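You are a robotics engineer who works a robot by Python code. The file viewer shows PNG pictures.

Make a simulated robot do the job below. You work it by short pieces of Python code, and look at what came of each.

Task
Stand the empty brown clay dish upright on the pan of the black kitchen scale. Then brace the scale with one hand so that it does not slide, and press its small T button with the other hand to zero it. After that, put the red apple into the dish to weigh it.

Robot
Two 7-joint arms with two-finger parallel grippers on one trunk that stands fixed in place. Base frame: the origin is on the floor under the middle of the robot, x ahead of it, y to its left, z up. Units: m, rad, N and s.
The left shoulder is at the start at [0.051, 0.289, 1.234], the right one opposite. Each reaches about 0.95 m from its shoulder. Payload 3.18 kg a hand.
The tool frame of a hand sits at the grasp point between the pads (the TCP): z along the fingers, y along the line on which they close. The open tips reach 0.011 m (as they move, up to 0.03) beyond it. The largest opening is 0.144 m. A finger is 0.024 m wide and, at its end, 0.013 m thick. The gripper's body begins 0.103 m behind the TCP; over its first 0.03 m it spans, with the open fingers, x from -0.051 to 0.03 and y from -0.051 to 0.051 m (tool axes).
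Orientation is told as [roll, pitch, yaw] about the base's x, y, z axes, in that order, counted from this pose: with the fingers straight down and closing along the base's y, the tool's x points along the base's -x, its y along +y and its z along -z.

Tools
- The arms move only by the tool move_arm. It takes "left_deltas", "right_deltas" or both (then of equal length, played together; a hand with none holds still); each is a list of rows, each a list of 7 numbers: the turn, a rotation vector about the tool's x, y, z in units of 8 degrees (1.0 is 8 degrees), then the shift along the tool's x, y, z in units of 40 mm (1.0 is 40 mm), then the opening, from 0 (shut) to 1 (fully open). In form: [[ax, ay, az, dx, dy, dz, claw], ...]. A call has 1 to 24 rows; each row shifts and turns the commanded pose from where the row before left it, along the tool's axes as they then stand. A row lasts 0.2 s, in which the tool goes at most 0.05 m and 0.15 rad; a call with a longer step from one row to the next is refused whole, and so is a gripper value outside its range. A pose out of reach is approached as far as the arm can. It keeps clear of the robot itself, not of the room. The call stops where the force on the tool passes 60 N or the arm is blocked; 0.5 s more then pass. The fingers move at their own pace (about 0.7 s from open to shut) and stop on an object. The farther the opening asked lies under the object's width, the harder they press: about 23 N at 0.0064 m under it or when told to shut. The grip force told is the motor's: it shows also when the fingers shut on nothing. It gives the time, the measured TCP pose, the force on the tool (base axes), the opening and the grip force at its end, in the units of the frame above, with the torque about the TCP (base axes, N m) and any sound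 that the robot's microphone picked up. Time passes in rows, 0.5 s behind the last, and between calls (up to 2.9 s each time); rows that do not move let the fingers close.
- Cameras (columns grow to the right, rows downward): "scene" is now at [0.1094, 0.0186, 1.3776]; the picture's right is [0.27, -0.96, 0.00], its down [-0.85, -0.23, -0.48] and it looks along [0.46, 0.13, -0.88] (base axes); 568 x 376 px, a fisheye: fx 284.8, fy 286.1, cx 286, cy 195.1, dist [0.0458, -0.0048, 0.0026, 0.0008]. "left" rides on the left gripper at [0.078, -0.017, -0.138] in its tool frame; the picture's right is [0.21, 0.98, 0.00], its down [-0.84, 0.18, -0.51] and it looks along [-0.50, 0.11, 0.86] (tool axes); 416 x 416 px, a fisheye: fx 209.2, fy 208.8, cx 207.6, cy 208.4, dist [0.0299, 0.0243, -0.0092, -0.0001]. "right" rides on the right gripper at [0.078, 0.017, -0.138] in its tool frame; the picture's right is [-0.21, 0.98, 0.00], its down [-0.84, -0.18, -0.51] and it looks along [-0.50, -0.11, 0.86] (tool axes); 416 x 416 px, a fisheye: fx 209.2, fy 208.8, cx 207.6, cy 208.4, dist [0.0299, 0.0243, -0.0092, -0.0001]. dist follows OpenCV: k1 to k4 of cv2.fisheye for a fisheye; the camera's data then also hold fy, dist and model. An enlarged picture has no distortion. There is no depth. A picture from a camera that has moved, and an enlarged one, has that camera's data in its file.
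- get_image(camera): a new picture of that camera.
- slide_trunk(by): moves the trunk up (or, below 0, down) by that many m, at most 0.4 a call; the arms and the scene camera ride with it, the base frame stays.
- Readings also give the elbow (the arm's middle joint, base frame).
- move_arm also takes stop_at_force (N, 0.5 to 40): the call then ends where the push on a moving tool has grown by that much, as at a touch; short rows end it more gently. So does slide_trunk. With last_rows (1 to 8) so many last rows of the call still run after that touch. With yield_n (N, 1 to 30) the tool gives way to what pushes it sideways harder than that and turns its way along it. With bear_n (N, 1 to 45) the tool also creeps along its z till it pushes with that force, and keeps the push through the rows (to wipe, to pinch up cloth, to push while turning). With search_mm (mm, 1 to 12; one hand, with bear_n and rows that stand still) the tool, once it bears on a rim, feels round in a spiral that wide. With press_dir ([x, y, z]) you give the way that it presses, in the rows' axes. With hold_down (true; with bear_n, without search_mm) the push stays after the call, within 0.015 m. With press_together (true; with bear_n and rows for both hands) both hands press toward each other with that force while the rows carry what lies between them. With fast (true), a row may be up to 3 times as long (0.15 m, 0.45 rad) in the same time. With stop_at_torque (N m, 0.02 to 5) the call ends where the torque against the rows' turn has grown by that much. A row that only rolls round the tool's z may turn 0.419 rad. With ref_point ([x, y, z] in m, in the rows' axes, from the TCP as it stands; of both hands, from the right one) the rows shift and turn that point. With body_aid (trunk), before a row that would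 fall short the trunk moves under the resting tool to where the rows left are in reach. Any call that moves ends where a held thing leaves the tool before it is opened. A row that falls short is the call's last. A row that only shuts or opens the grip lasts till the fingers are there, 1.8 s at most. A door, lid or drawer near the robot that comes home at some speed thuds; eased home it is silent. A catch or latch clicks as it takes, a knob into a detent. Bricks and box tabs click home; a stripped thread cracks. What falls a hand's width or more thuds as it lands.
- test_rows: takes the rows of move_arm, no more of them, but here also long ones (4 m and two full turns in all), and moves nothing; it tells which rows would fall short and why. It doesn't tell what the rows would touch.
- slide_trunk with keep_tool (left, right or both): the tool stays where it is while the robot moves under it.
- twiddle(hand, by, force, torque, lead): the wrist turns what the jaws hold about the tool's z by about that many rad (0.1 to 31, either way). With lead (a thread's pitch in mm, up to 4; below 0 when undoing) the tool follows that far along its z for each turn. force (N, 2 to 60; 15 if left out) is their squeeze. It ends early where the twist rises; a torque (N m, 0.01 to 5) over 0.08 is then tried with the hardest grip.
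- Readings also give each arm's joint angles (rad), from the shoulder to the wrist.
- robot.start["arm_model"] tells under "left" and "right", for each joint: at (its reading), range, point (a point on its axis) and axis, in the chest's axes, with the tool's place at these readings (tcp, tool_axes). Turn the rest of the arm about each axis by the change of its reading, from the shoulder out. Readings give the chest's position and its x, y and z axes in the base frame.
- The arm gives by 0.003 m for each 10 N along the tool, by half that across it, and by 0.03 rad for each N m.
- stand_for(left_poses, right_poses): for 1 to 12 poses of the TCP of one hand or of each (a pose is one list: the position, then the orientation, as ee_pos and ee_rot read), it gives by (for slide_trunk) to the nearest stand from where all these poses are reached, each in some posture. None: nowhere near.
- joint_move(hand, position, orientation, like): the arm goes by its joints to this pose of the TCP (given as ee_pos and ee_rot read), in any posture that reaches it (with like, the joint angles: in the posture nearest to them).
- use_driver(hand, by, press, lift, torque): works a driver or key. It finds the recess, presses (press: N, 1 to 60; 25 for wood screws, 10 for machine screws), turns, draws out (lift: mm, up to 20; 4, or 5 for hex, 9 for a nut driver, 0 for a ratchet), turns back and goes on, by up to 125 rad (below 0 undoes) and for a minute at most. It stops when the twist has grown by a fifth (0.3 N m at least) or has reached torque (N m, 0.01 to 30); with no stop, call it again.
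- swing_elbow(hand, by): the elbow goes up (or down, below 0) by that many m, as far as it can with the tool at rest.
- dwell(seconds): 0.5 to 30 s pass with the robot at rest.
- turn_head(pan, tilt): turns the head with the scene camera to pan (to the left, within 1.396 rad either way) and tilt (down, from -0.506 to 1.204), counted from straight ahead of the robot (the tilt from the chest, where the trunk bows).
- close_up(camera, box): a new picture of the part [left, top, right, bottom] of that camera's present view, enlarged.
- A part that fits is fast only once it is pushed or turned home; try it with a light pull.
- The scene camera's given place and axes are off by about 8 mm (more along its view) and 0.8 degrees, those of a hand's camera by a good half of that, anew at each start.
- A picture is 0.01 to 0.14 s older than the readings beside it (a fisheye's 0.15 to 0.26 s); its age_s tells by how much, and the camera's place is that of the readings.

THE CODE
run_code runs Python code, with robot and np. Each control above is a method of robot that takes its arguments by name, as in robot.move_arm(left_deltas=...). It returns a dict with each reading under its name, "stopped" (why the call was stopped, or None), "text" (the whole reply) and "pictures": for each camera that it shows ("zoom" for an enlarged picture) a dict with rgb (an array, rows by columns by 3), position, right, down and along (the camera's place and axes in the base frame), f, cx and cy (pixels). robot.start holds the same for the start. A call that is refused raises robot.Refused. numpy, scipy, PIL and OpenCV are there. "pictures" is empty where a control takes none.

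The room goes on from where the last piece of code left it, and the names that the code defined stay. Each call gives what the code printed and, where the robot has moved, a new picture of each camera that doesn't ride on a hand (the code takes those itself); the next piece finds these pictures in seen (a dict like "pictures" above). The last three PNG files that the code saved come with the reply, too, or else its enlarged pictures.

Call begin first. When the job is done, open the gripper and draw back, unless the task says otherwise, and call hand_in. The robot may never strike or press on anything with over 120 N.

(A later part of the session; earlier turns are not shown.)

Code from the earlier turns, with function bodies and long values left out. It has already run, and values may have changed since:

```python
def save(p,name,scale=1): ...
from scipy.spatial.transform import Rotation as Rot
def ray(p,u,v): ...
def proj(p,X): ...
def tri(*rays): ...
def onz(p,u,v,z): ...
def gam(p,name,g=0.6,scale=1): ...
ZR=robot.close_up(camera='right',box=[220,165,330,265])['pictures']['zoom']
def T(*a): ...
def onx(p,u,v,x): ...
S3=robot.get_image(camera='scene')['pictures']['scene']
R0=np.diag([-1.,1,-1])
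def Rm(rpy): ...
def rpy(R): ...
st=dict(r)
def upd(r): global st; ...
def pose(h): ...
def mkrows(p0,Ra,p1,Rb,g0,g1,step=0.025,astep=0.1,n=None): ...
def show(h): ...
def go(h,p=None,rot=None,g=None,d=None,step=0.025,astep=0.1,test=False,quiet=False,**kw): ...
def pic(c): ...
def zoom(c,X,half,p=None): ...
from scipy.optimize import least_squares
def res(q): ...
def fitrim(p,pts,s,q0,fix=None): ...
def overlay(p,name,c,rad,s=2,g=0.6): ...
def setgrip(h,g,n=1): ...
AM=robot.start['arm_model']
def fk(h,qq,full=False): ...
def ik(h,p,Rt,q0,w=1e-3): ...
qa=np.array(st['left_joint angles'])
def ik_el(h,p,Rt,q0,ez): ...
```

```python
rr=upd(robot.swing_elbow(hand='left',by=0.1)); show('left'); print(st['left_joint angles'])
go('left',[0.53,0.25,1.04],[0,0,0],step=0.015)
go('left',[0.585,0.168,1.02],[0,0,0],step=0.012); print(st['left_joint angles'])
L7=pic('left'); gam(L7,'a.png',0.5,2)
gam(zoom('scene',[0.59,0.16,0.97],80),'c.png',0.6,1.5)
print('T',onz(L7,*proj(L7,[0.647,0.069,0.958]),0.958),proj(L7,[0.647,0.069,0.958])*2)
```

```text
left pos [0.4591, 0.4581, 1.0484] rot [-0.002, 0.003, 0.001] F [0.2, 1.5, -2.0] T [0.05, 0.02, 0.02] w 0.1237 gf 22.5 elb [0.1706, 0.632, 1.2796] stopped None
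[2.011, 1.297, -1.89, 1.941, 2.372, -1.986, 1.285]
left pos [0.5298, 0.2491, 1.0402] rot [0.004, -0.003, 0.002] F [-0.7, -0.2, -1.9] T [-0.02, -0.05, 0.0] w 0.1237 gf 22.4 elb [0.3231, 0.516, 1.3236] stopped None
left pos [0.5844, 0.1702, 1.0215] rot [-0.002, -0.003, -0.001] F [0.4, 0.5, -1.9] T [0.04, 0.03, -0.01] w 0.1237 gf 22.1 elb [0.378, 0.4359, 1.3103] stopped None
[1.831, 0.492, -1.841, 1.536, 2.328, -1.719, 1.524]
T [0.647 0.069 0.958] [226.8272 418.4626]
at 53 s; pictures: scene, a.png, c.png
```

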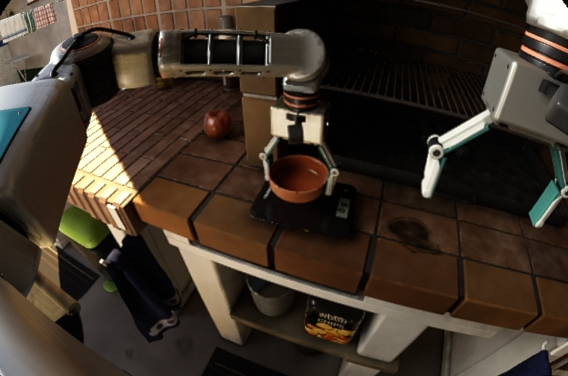

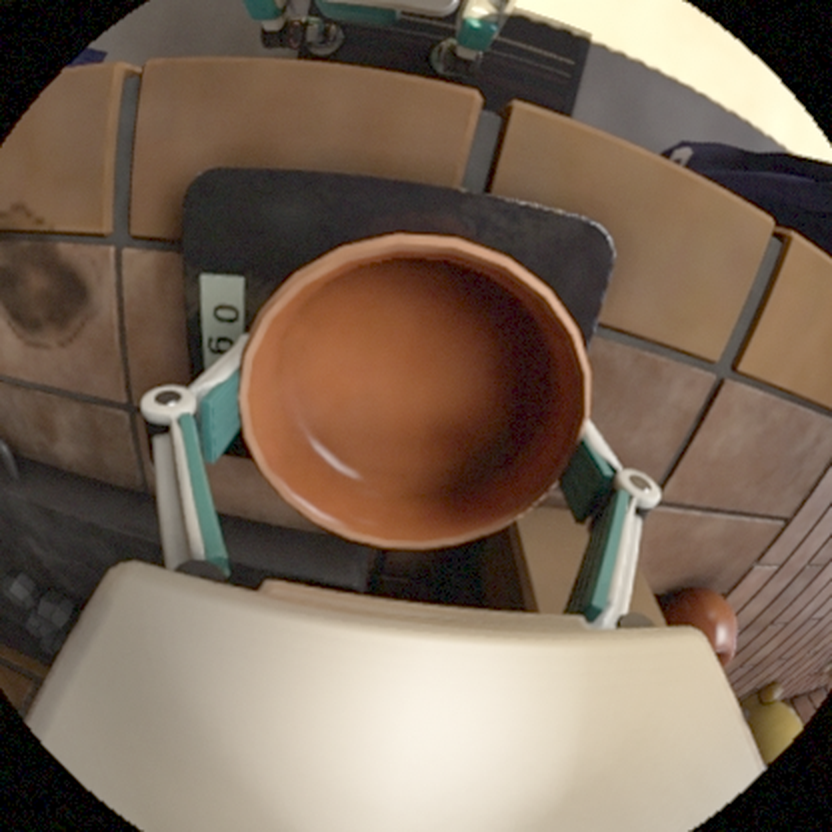

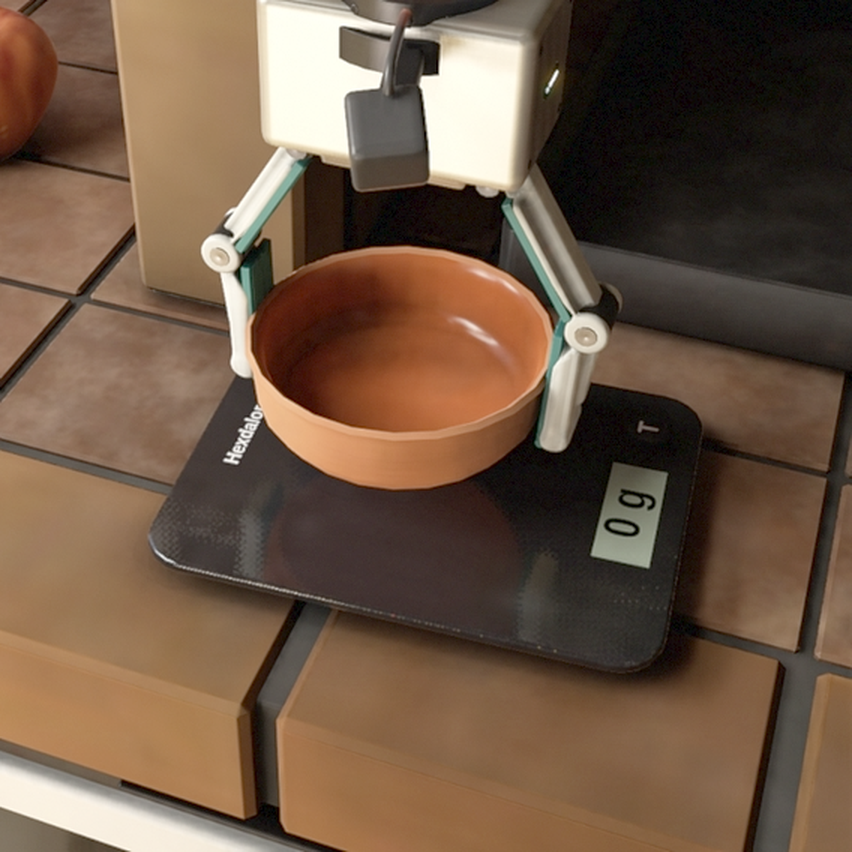

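```python
go('left',[0.585,0.168,0.997],[0,0,0],step=0.006)
rr=go('left',[0.585,0.168,0.975],[0,0,0],step=0.0015,stop_at_force=2.5)
rr=upd(robot.dwell(seconds=1)); print(rr['left_mean force']); show('left')
gam(zoom('scene',[0.59,0.16,0.97],80),'c.png',0.6,1.5)
```

```text
left pos [0.5864, 0.1673, 0.9971] rot [-0.004, -0.005, -0.001] F [-0.3, 0.6, -1.5] T [0.0, -0.01, 0.01] w 0.1237 gf 22.5 elb [0.3813, 0.4347, 1.2977] stopped None
left pos [0.5839, 0.167, 0.9837] rot [0.001, 0.009, 0.001] F [-0.1, -0.8, -2.2] T [0.0, 0.01, 0.0] w 0.1237 gf 21.9 elb [0.3834, 0.4312, 1.2889] stopped stopped in row 12 (left hand): the force on the tool changed by as much as was asked; the commanded pose now lies on the row's line, as far along as the tool got
[-0.23, -0.17, -1.26]
left pos [0.5827, 0.1687, 0.9815] rot [0.003, 0.009, 0.001] F [0.3, -0.1, -0.3] T [0.07, -0.02, -0.01] w 0.1237 gf 22.7 elb [0.3859, 0.4318, 1.287] stopped None
at 58 s; pictures: scene, c.png
```

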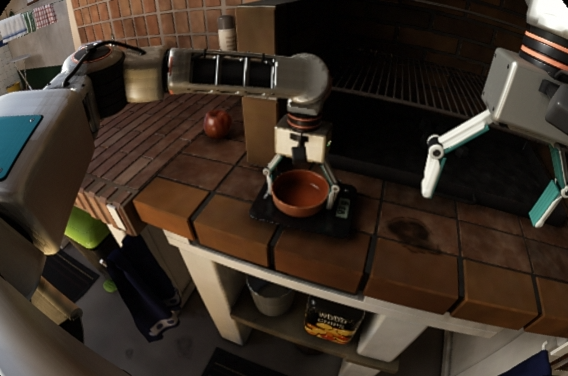

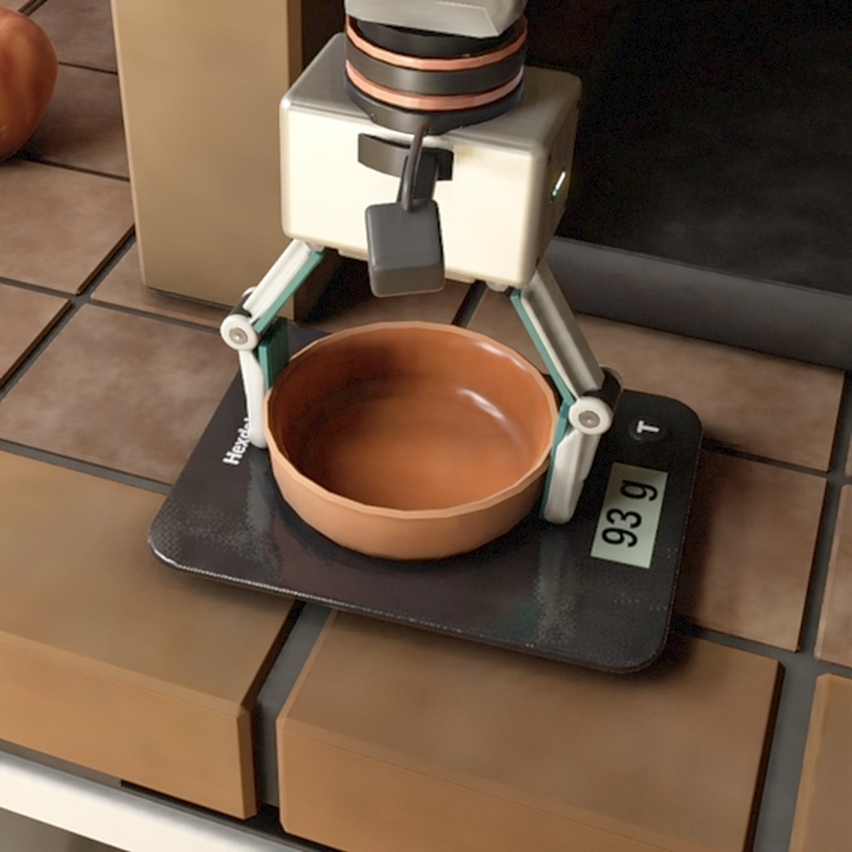

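```python
setgrip('left',0.88,1); setgrip('left',1.0,2)
go('left',[0.583,0.169,1.05],[0,0,0],step=0.01)
L8=pic('left'); gam(L8,'a.png',0.5,2)
go('left',[0.50,0.29,1.07],[0,0,0],step=0.02)
L9=pic('left'); gam(L9,'b.png',0.5,2)
ZSa=zoom('scene',[0.59,0.16,0.97],80); gam(ZSa,'c.png',0.6,1.5)
```

```text
left pos [0.5828, 0.1686, 0.9816] rot [0.003, 0.008, 0.001] F [0.6, 0.1, 0.7] T [0.01, 0.03, -0.01] w 0.1263 gf 0.1 elb [0.3859, 0.4318, 1.287] stopped None
left pos [0.5828, 0.1687, 0.9816] rot [0.003, 0.008, 0.001] F [0.1, 0.7, -0.1] T [0.03, 0.0, 0.02] w 0.1439 gf 0.0 elb [0.3859, 0.4318, 1.287] stopped None
left pos [0.5848, 0.1687, 1.0513] rot [0.004, -0.003, -0.009] F [0.4, -0.6, -0.6] T [-0.01, 0.0, 0.05] w 0.1439 gf 0.1 elb [0.3761, 0.4304, 1.3295] stopped None
left pos [0.4976, 0.2901, 1.0691] rot [-0.004, -0.001, 0.006] F [0.1, 0.0, 0.3] T [-0.01, 0.0, 0.01] w 0.1439 gf 0.1 elb [0.285, 0.5557, 1.3299] stopped None
at 64 s; pictures: scene, a.png, b.png, c.png
```

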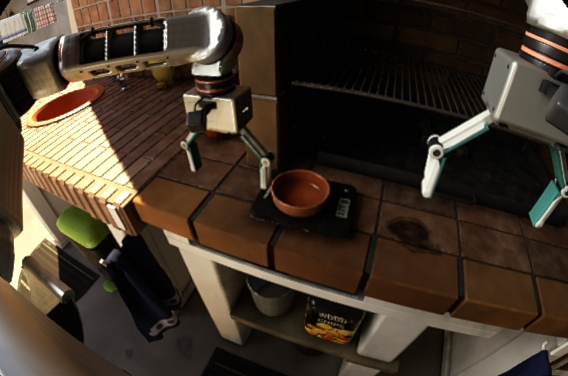

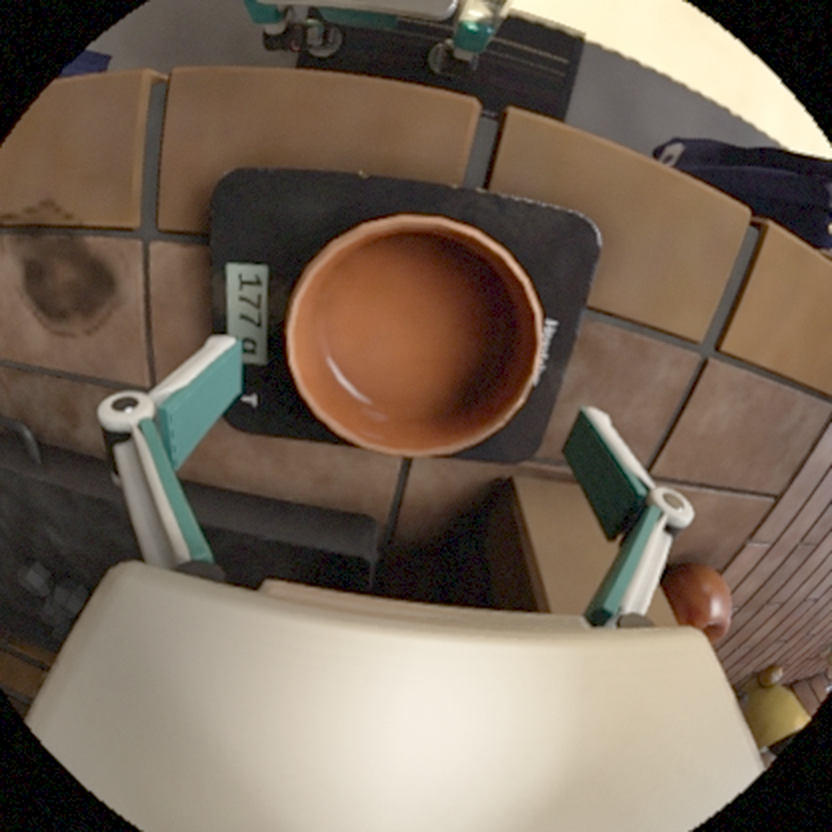

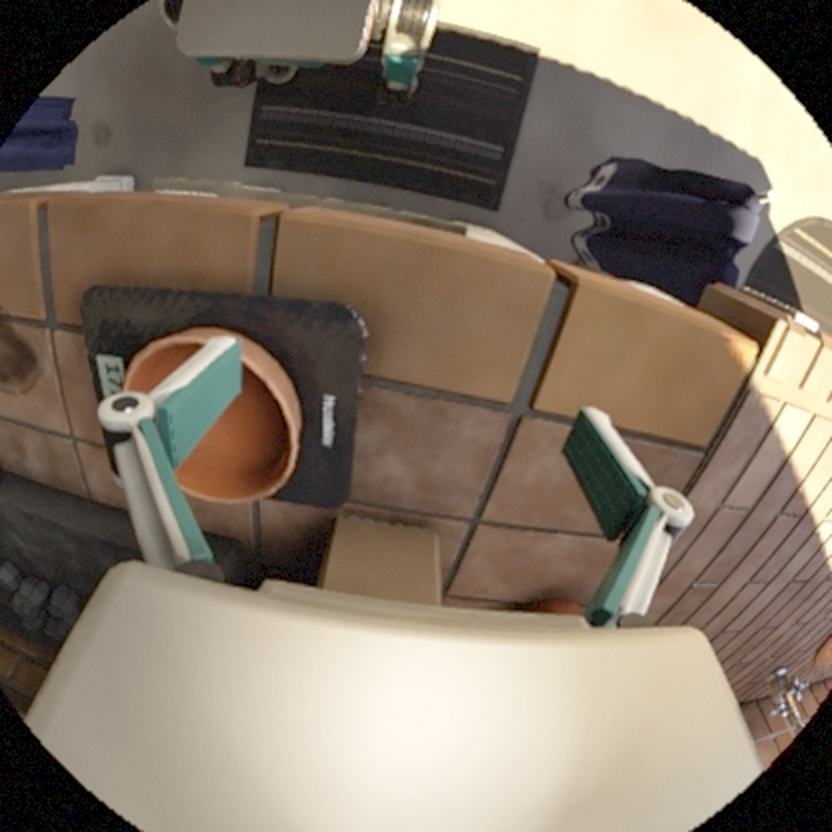

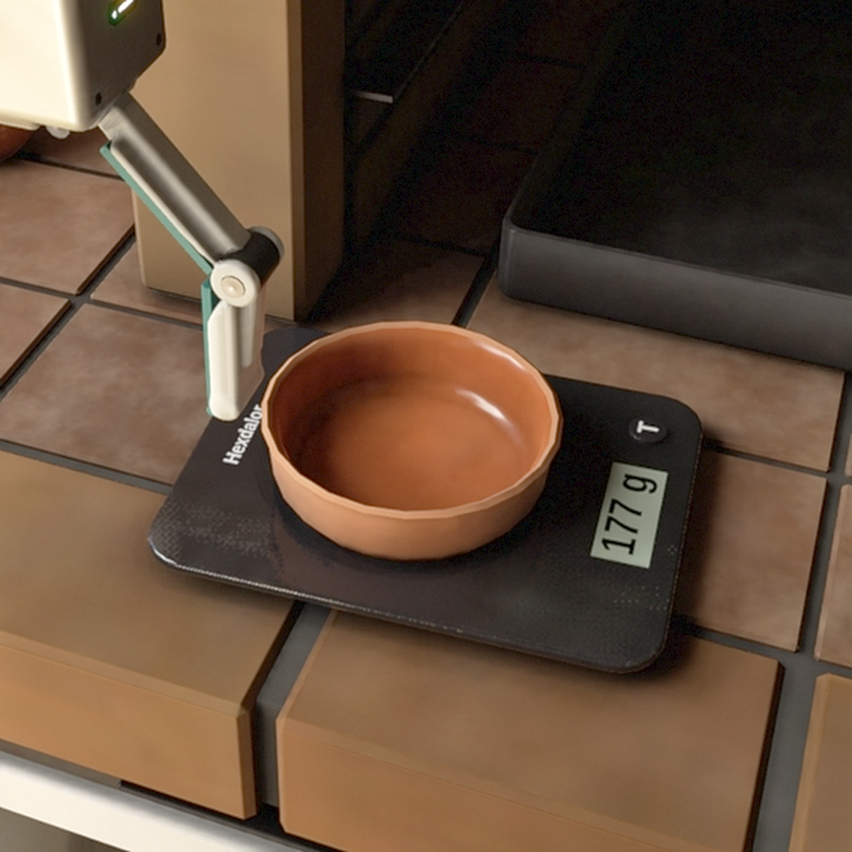

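```python
def Raxes(z,x):
    z=np.array(z,float); z/=np.linalg.norm(z); x=np.array(x,float); x-=z*(x@z); x/=np.linalg.norm(x)
    return np.column_stack([x,np.cross(z,x),z])
a=np.radians(55); yw=np.radians(55)
hd=np.array([np.cos(yw),np.sin(yw),0])
Rv=Raxes(hd*np.sin(a)+[0,0,-np.cos(a)],-hd)
print(rpy(Rv))
print(st['right_joint angles'])
go('right',[0.48,-0.05,1.01],Rv,test=True)
```

```text
[-0.     -0.9599  0.9599]
[2.143, 0.52, -1.614, 1.902, -1.689, 2.005, -2.416]
every row is in reach
at 64 s; pictures: scene
```

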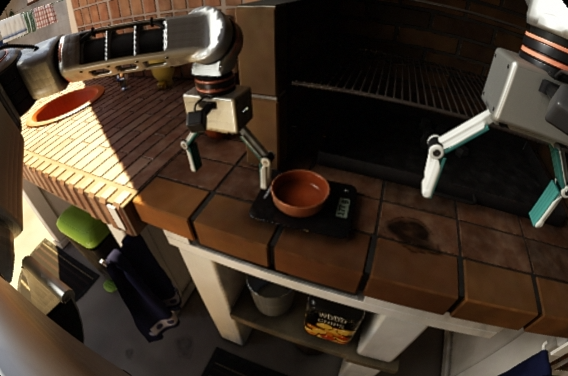

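```python
go('right',[0.47,-0.06,1.08],Rv,step=0.02,astep=0.08)
go('right',[0.47,-0.06,1.005],Rv,step=0.012,stop_at_force=6); print(st['right_joint angles'])
R2=pic('right'); gam(R2,'a.png',0.5,2)
ZR2=zoom('right',[0.56,0.1,0.95],65,R2); gam(ZR2,'b.png',0.45,2.5)
```

```text
right pos [0.4702, -0.0599, 1.0801] rot [0.0, -0.958, 0.957] F [0.0, 0.5, -1.4] T [-0.01, -0.01, 0.0] w 0.1437 gf 0.1 elb [0.2922, -0.5604, 1.2388] stopped None
right pos [0.4694, -0.0598, 1.004] rot [0.0, -0.96, 0.96] F [1.5, -0.8, 0.6] T [0.01, 0.04, 0.01] w 0.1437 gf 0.0 elb [0.293, -0.5594, 1.1864] stopped None
[1.398, 0.915, -1.686, 2.382, -2.733, 0.826, -2.478]
at 71 s; pictures: scene, a.png, b.png
```

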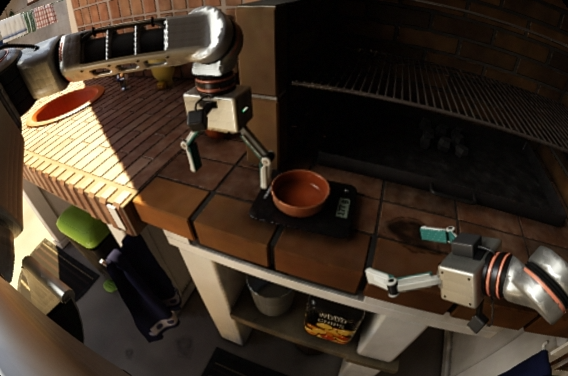

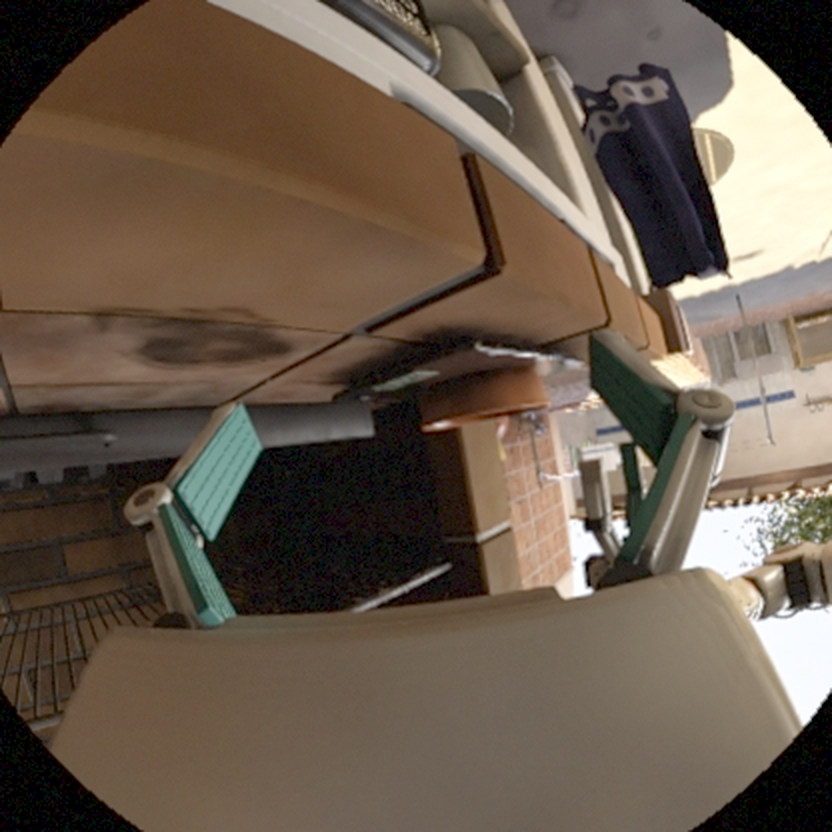

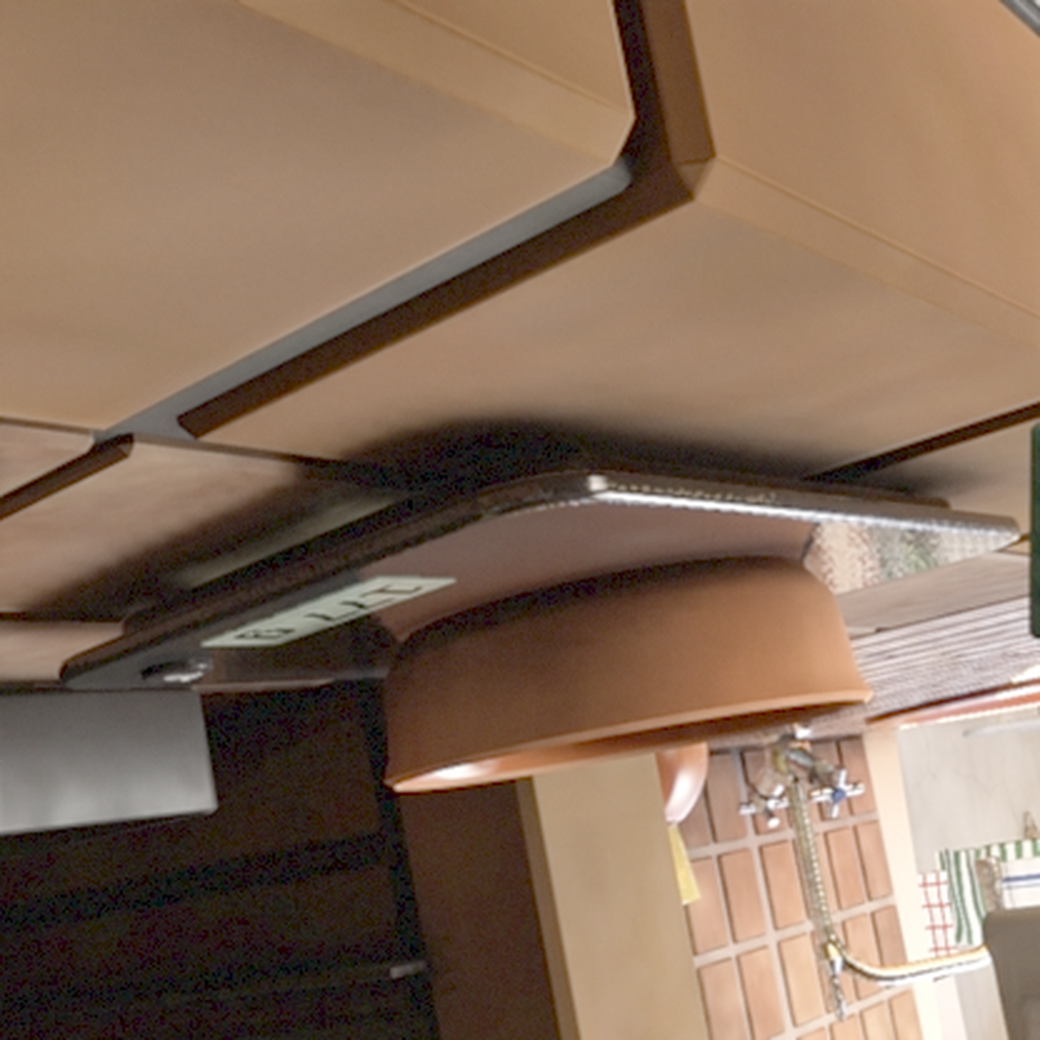

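```python
go('right',[0.48,-0.06,1.08],Rv,step=0.02)
go('right',[0.55,-0.02,1.08],[0,0,0],g=0.0,step=0.02,astep=0.08); print(st['right_joint angles'])
R3=pic('right'); gam(R3,'a.png',0.5,2)
ZR3=zoom('right',[0.61,0.07,0.958],45,R3); gam(ZR3,'b.png',0.5,2)
ZR3f=zoom('right',pose('right')[0]+[0,0,-0.02],45,R3); gam(ZR3f,'c.png',0.5,2)
go('right',[0.645,0.07,1.0],[0,0,0],test=True)
```

```text
right pos [0.4807, -0.0608, 1.078] rot [0.001, -0.959, 0.956] F [0.0, 0.3, 0.7] T [0.01, 0.01, -0.01] w 0.1439 gf 0.1 elb [0.2939, -0.5608, 1.236] stopped None
right pos [0.5483, -0.0203, 1.0819] rot [0.007, -0.004, 0.003] F [-0.4, 0.5, 0.7] T [0.03, 0.0, 0.01] w 0.0 gf 17.3 elb [0.3992, -0.3255, 1.3441] stopped None
[1.873, 0.18, -1.733, 1.417, -1.836, 1.82, -2.513]
every row is in reach
at 77 s; pictures: scene, a.png, b.png, c.png
```

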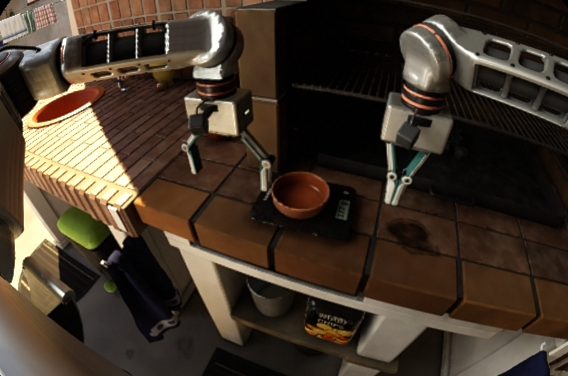

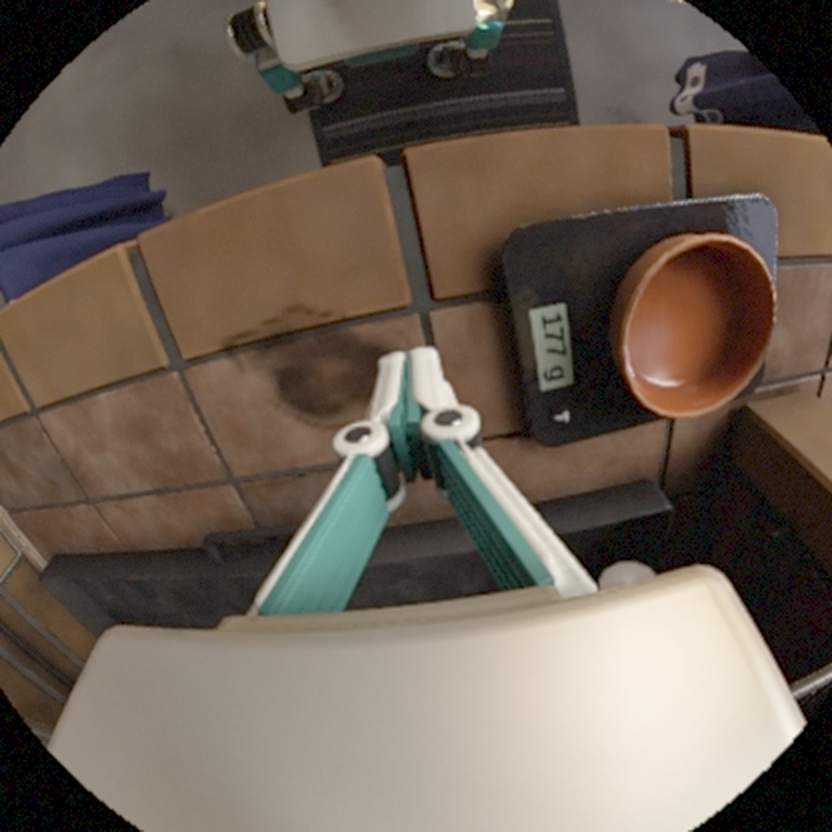

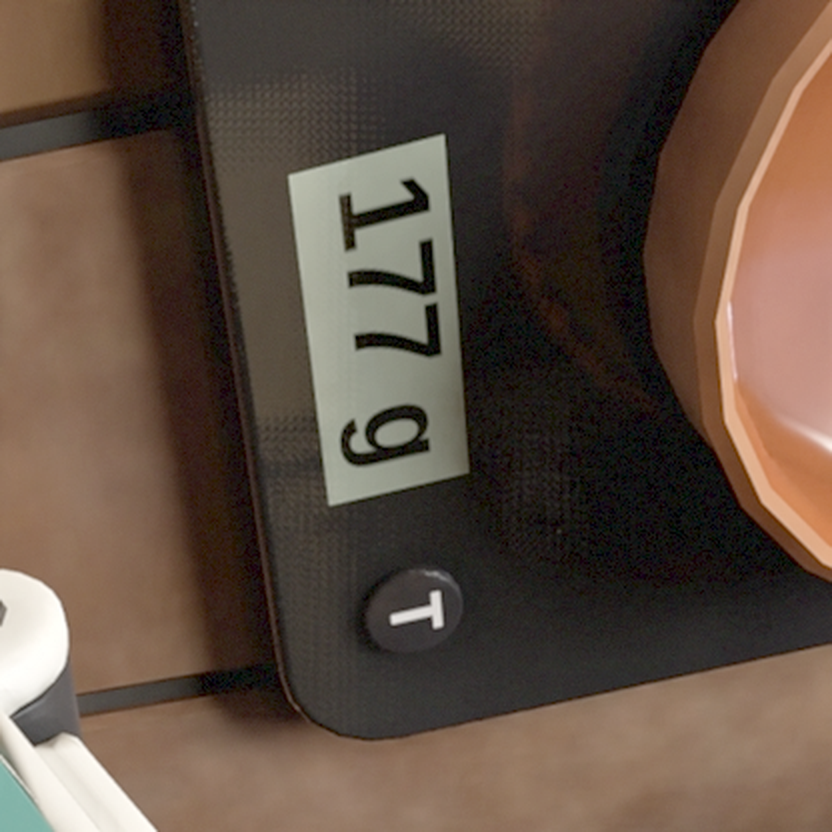

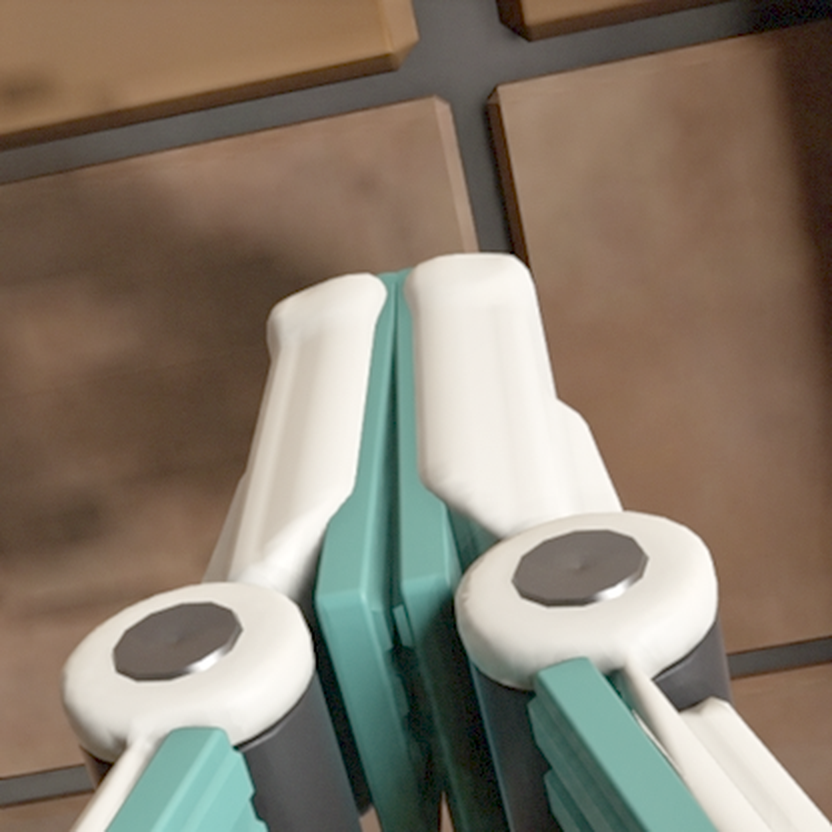

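```python
print('T',T((ZR3,416,610,2),(ZR2,185,675,2.5)),T((ZR3,416,610,2),(ZR,135,428,1.5)),T((ZR3,416,610,2),(L8,250,400,2)))
print('grate',T((S3,612,172,2),(R2,448,568,2)))
X,_=T((S3,612,172,2),(R2,448,568,2))
print(onz(S3,900/2,222/2,X[2]),onz(R2,358/2,608/2,X[2]),onz(R3,800/2,688/2,X[2]))
p,Rr=pose('right')
for dz in (0.025,0.03): print(onz(ZR3f,396/2,272/2,p[2]-dz)-p)
print([onz(ZR3,u/2,v/2,0.96) for u,v in[(366,615),(463,605),(414,568),(418,654)]])
```

```text
T (array([0.645 , 0.0748, 0.9597]), array([0.0005, 0.0005])) (array([0.6461, 0.0748, 0.9589]), array([0.0001, 0.0001])) (array([0.6425, 0.0729, 0.9654]), array([0.0007, 0.0007]))
grate (array([0.695 , 0.198 , 1.1671]), array([0.0079, 0.0079]))
[ 0.735  -0.1247  1.1671] [0.7128 0.0745 1.1671] [0.7641 0.199  1.1671]
[-0.0138  0.0004 -0.025 ]
[-0.0119 -0.     -0.03  ]
[array([0.6444, 0.0654, 0.96  ]), array([0.646 , 0.0829, 0.96  ]), array([0.6362, 0.0743, 0.96  ]), array([0.6551, 0.0746, 0.96  ])]
at 77 s; pictures: none, as the robot has not moved
```

```python
rays=[ray(S3,700/2,181/2),ray(S3,900/2,222/2),ray(R2,400/2,589/2),ray(R3,812/2,682/2)]
A=[];b=[]
for o,d in rays:
    n=np.array([d[2],-d[0]]); n/=np.linalg.norm(n); A.append(n); b.append(n@o[[0,2]])
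A=np.array(A);b=np.array(b); x=np.linalg.lstsq(A,b,rcond=None)[0]; print(x,A@x-b)
Rp=Rm([0,-0.26,0])
tipoff=np.array([0.009,0,0.03])
Tb=np.array([0.6455,0.0748,0.9595])
pp=Tb-Rp@tipoff; print(pp)
go('right',pp+[0,0,0.05],Rp,test=True)
go('right',pp+[0,0,0.05],Rp,step=0.015); print(st['right_joint angles'])
R4=pic('right'); gam(R4,'a.png',0.5,2)
ZR4=zoom('right',Tb,45,R4); gam(ZR4,'b.png',0.5,2)
```

```text
[0.721  1.1721] [-0.0027  0.0004 -0.0008  0.0029]
[0.6465 0.0748 0.9908]
every row is in reach
right pos [0.647, 0.0761, 1.041] rot [0.001, -0.256, 0.001] F [0.2, 0.7, 0.0] T [-0.02, 0.01, 0.0] w 0.0 gf 16.8 elb [0.4004, -0.2084, 1.2988] stopped None
[1.782, -0.141, -1.784, 0.981, -1.988, 1.642, -2.513]
at 79 s; pictures: scene, a.png, b.png
```

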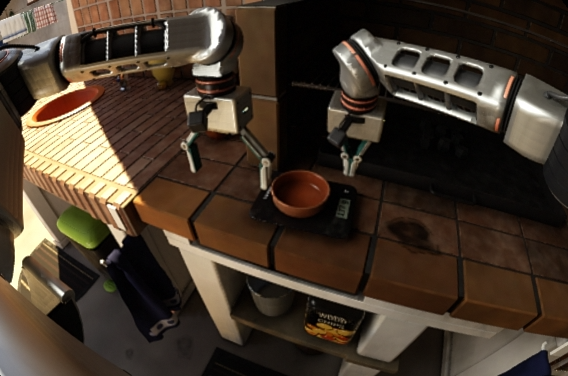

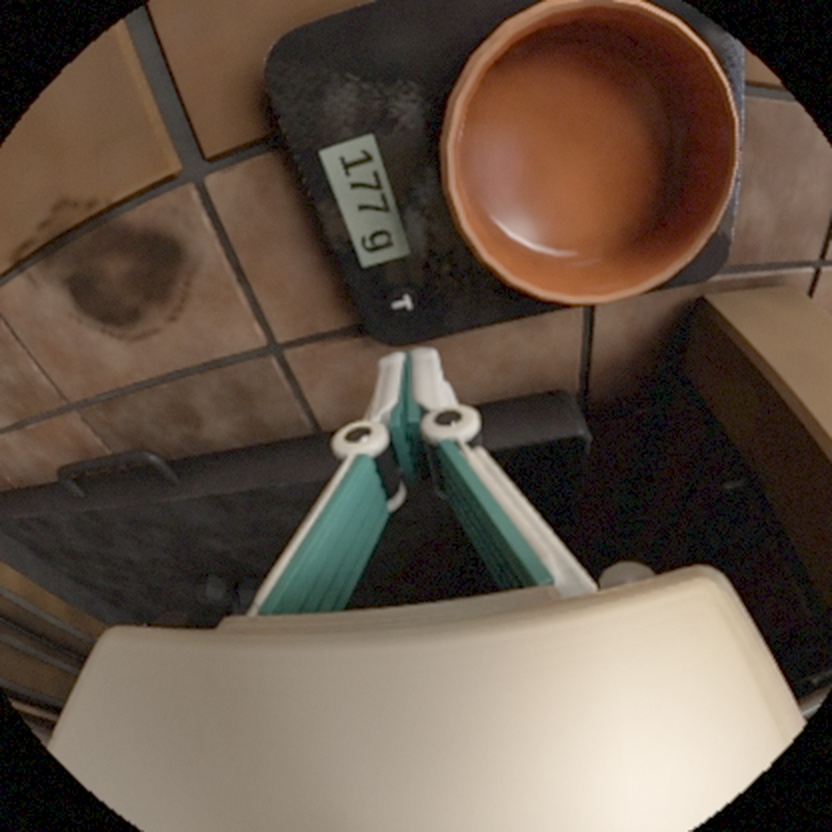

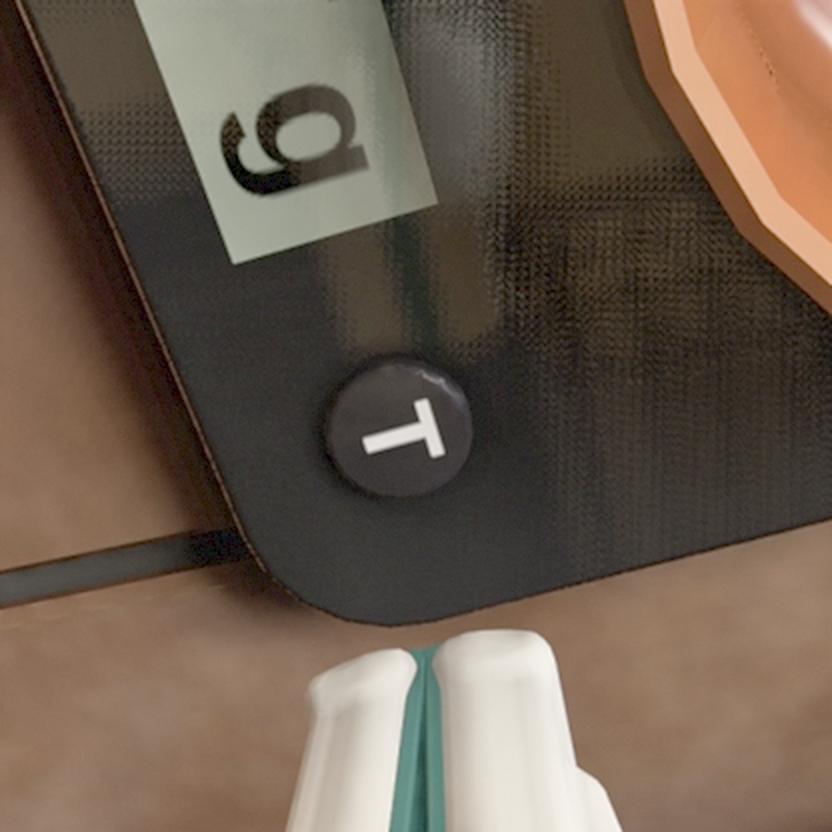

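```python
print('T',T((ZR4,402,430,2),(ZR3,416,610,2)),T((ZR4,402,430,2),(ZR2,185,675,2.5)))
go('left',[0.535,0.29,1.04],[0,0,0],g=0.0,step=0.01); 
L10=pic('left'); gam(L10,'a.png',0.5,2)
ZL10=zoom('left',[0.54,0.24,0.957],85,L10); gam(ZL10,'b.png',0.5,2)
```

```text
T (array([0.641 , 0.0733, 0.9642]), array([0.0013, 0.0013])) (array([0.6421, 0.0731, 0.96  ]), array([0.0003, 0.0003]))
left pos [0.5373, 0.2906, 1.04] rot [0.001, 0.007, 0.0] F [-0.6, 0.7, -0.4] T [0.02, -0.02, -0.04] w 0.0001 gf 16.0 elb [0.312, 0.536, 1.3161] stopped None
at 81 s; pictures: scene, a.png, b.png
```

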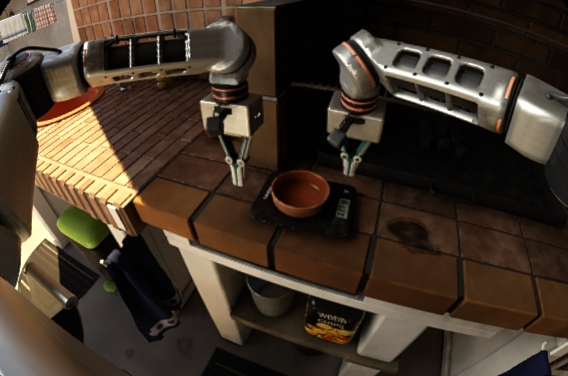

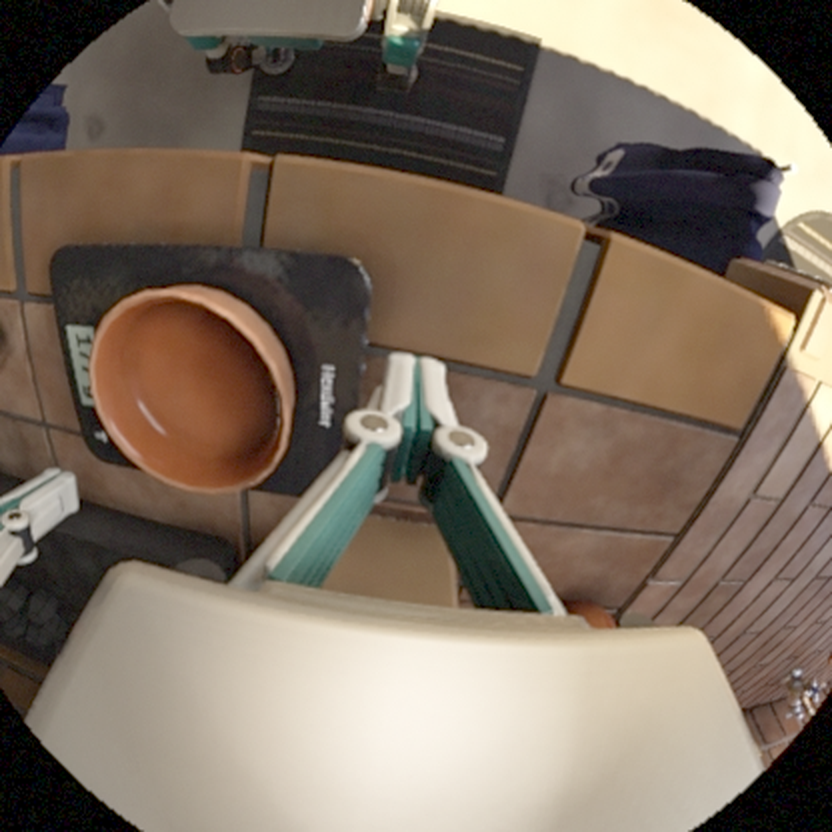

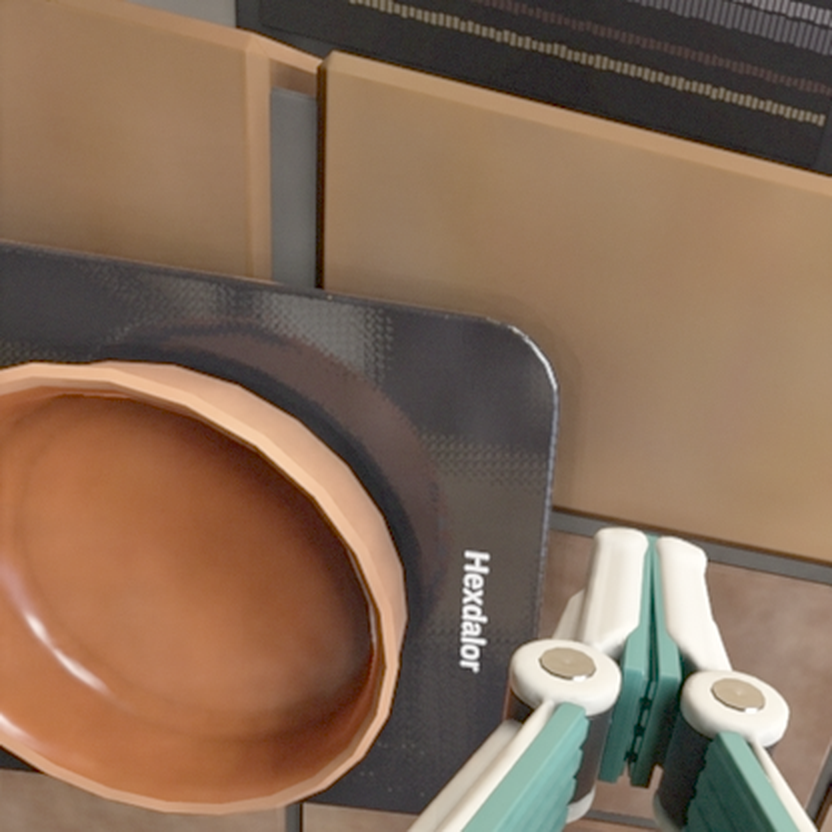

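```python
for uv in [(0,240),(240,279),(470,316),(535,345),(558,400),(552,520),(541,630)]: print(onz(ZL10,uv[0]/2,uv[1]/2,0.956))
p,_=pose('left'); print(onz(ZL10,652/2,537/2,p[2]-0.03)-p)
def disp(name='c.png',half=80):
    z=zoom('scene',[0.59,0.16,0.97],half); gam(z,name,0.6,1.5); return z
go('left',[0.513,0.243,1.002],[0,0,0],step=0.01)
go('left',[0.513,0.243,0.978],[0,0,0],step=0.001,stop_at_force=2.5)
rr=upd(robot.dwell(seconds=1)); print(rr['left_mean force']); show('left')
disp()
```

```text
[0.5043 0.1195 0.956 ]
[0.5011 0.1768 0.956 ]
[0.4977 0.2342 0.956 ]
[0.5013 0.2516 0.956 ]
[0.514  0.2596 0.956 ]
[0.5483 0.2632 0.956 ]
[0.5851 0.2653 0.956 ]
[-0.0112 -0.0029 -0.03  ]
left pos [0.5132, 0.2413, 1.0011] rot [0.0, -0.006, -0.002] F [0.2, -0.4, -1.1] T [0.04, -0.02, -0.03] w 0.0001 gf 16.3 elb [0.3244, 0.5195, 1.3037] stopped None
left pos [0.5114, 0.2439, 0.9891] rot [0.0, -0.006, -0.002] F [0.0, 0.5, 0.5] T [-0.01, 0.04, -0.05] w 0.0001 gf 16.3 elb [0.3261, 0.5203, 1.2967] stopped stopped in row 16 (left hand): the force on the tool changed by as much as was asked; the commanded pose now lies on the row's line, as far along as the tool got
[-0.33, -0.18, 0.42]
left pos [0.5115, 0.2439, 0.9891] rot [0.0, -0.006, -0.002] F [0.5, 0.2, 0.0] T [-0.02, -0.05, -0.03] w 0.0001 gf 15.8 elb [0.3261, 0.5203, 1.2967] stopped None
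at 87 s; pictures: scene, c.png
```

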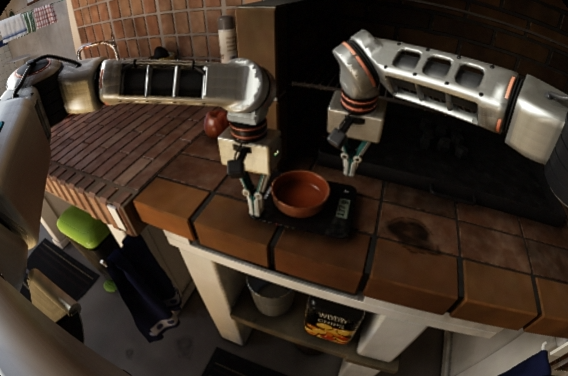

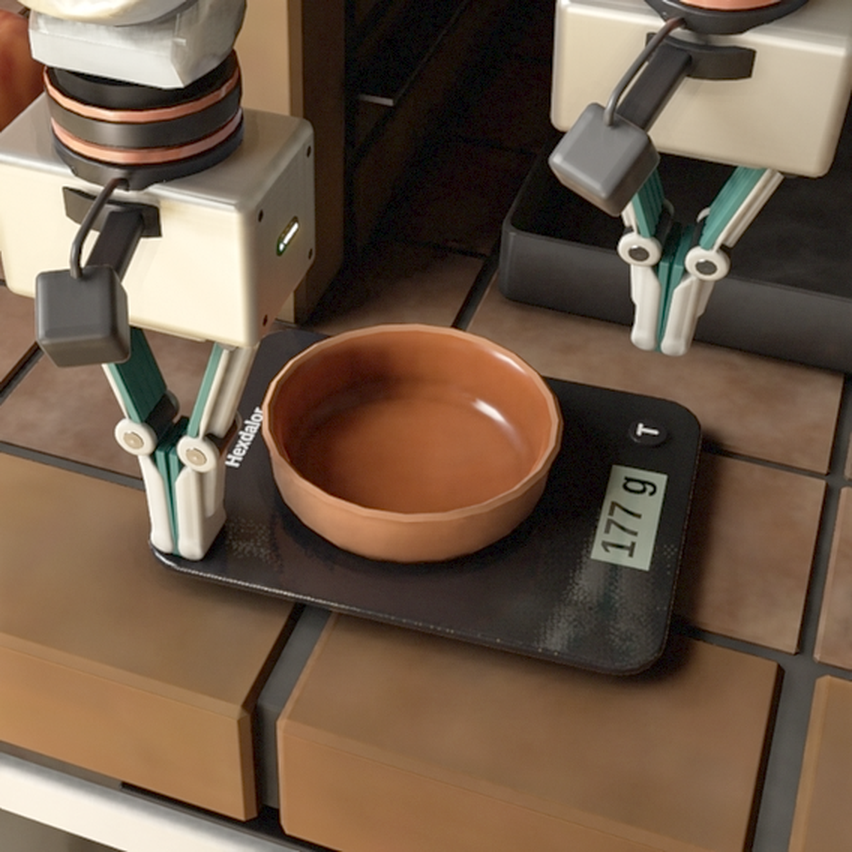

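```python
rr=upd(robot.move_arm(left_deltas=[[0,0,0,0,0,0,0]]*8,bear_n=3,hold_down=True)); show('left')
rr=upd(robot.dwell(seconds=1)); print(rr['left_mean force']); show('left')
disp()
```

```text
left pos [0.5123, 0.2437, 0.9883] rot [0.0, -0.006, -0.002] F [0.1, 0.2, 2.3] T [0.0, 0.06, 0.01] w 0.0001 gf 16.3 elb [0.3261, 0.5227, 1.2966] stopped None
[-0.24, 0.34, 2.67]
left pos [0.5123, 0.2437, 0.9883] rot [0.0, -0.006, -0.002] F [-0.1, 1.2, 3.3] T [0.02, 0.04, -0.06] w 0.0001 gf 16.6 elb [0.3258, 0.5199, 1.2937] stopped None
at 90 s; pictures: scene, c.png
```

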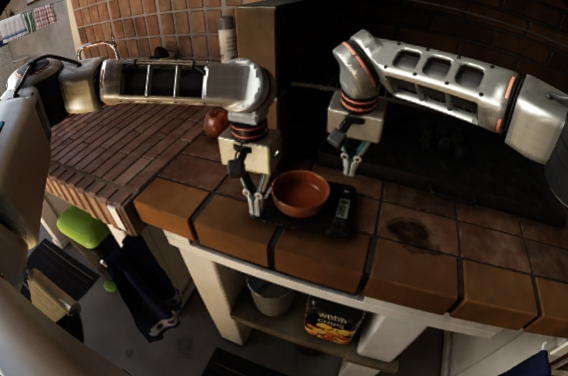

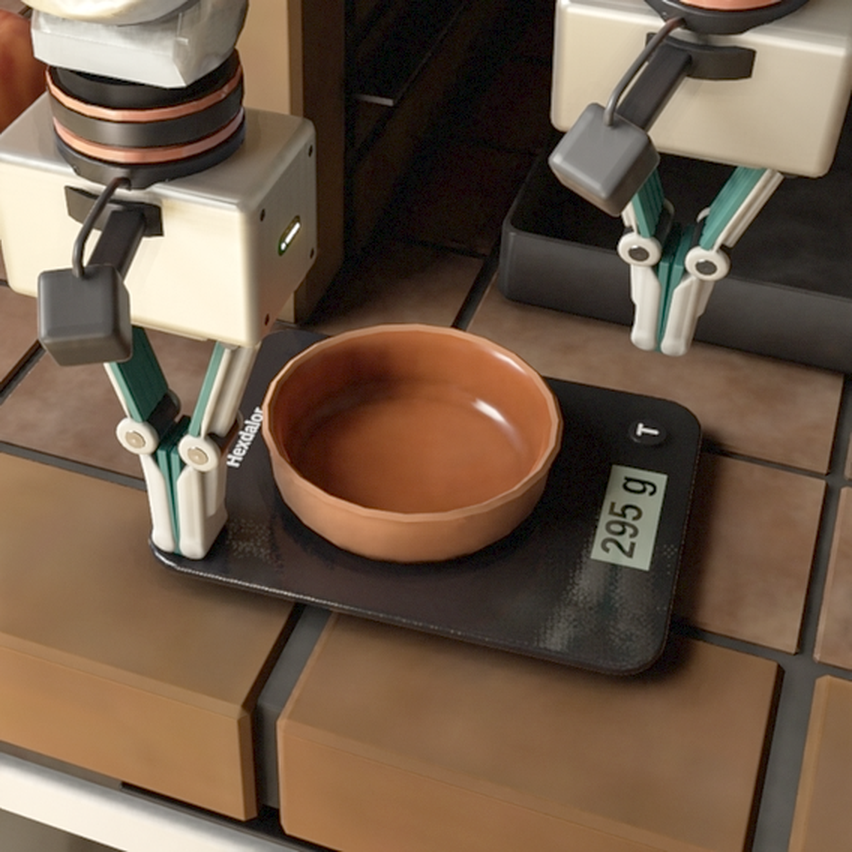

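```python
go('left',d=[0,0,0.02],step=0.007)
Rb=Rm([-0.55,0,0.055]); zb=Rb[:,2]
E=np.array([0.572,0.2665,0.9575])
pb=E-zb*0.031
go('left',[0.53,0.30,1.02],[-0.25,0,0.03],step=0.012)
go('left',pb-zb*0.02,Rb,test=True)
go('left',pb-zb*0.02,Rb,step=0.012,astep=0.06); print(st['left_joint angles'])
go('left',pb-zb*0.01,Rb,step=0.005)
L11=pic('left'); gam(zoom('left',E,60,L11),'a.png',0.5,2)
disp()
```

```text
left pos [0.5122, 0.2434, 1.0084] rot [-0.002, -0.006, -0.002] F [0.2, 0.5, -0.4] T [0.0, 0.0, -0.02] w 0.0001 gf 16.4 elb [0.3251, 0.5215, 1.3051] stopped None
left pos [0.5302, 0.2989, 1.0193] rot [-0.243, 0.0, 0.025] F [0.1, 0.5, -0.1] T [0.02, 0.0, 0.03] w 0.0001 gf 15.9 elb [0.2701, 0.5794, 1.2758] stopped None
every row is in reach
left pos [0.5681, 0.2929, 1.0012] rot [-0.554, 0.005, 0.055] F [0.5, -0.3, -0.5] T [-0.05, 0.03, 0.0] w 0.0001 gf 15.8 elb [0.2663, 0.5839, 1.238] stopped None
[1.592, 1.028, -1.651, 1.611, 2.456, -1.417, 0.937]
left pos [0.5732, 0.2899, 0.9925] rot [-0.551, -0.003, 0.057] F [-0.4, -0.5, 0.0] T [0.0, -0.01, 0.03] w 0.0001 gf 16.0 elb [0.2706, 0.5827, 1.2343] stopped None
at 96 s; pictures: scene, a.png, c.png
```

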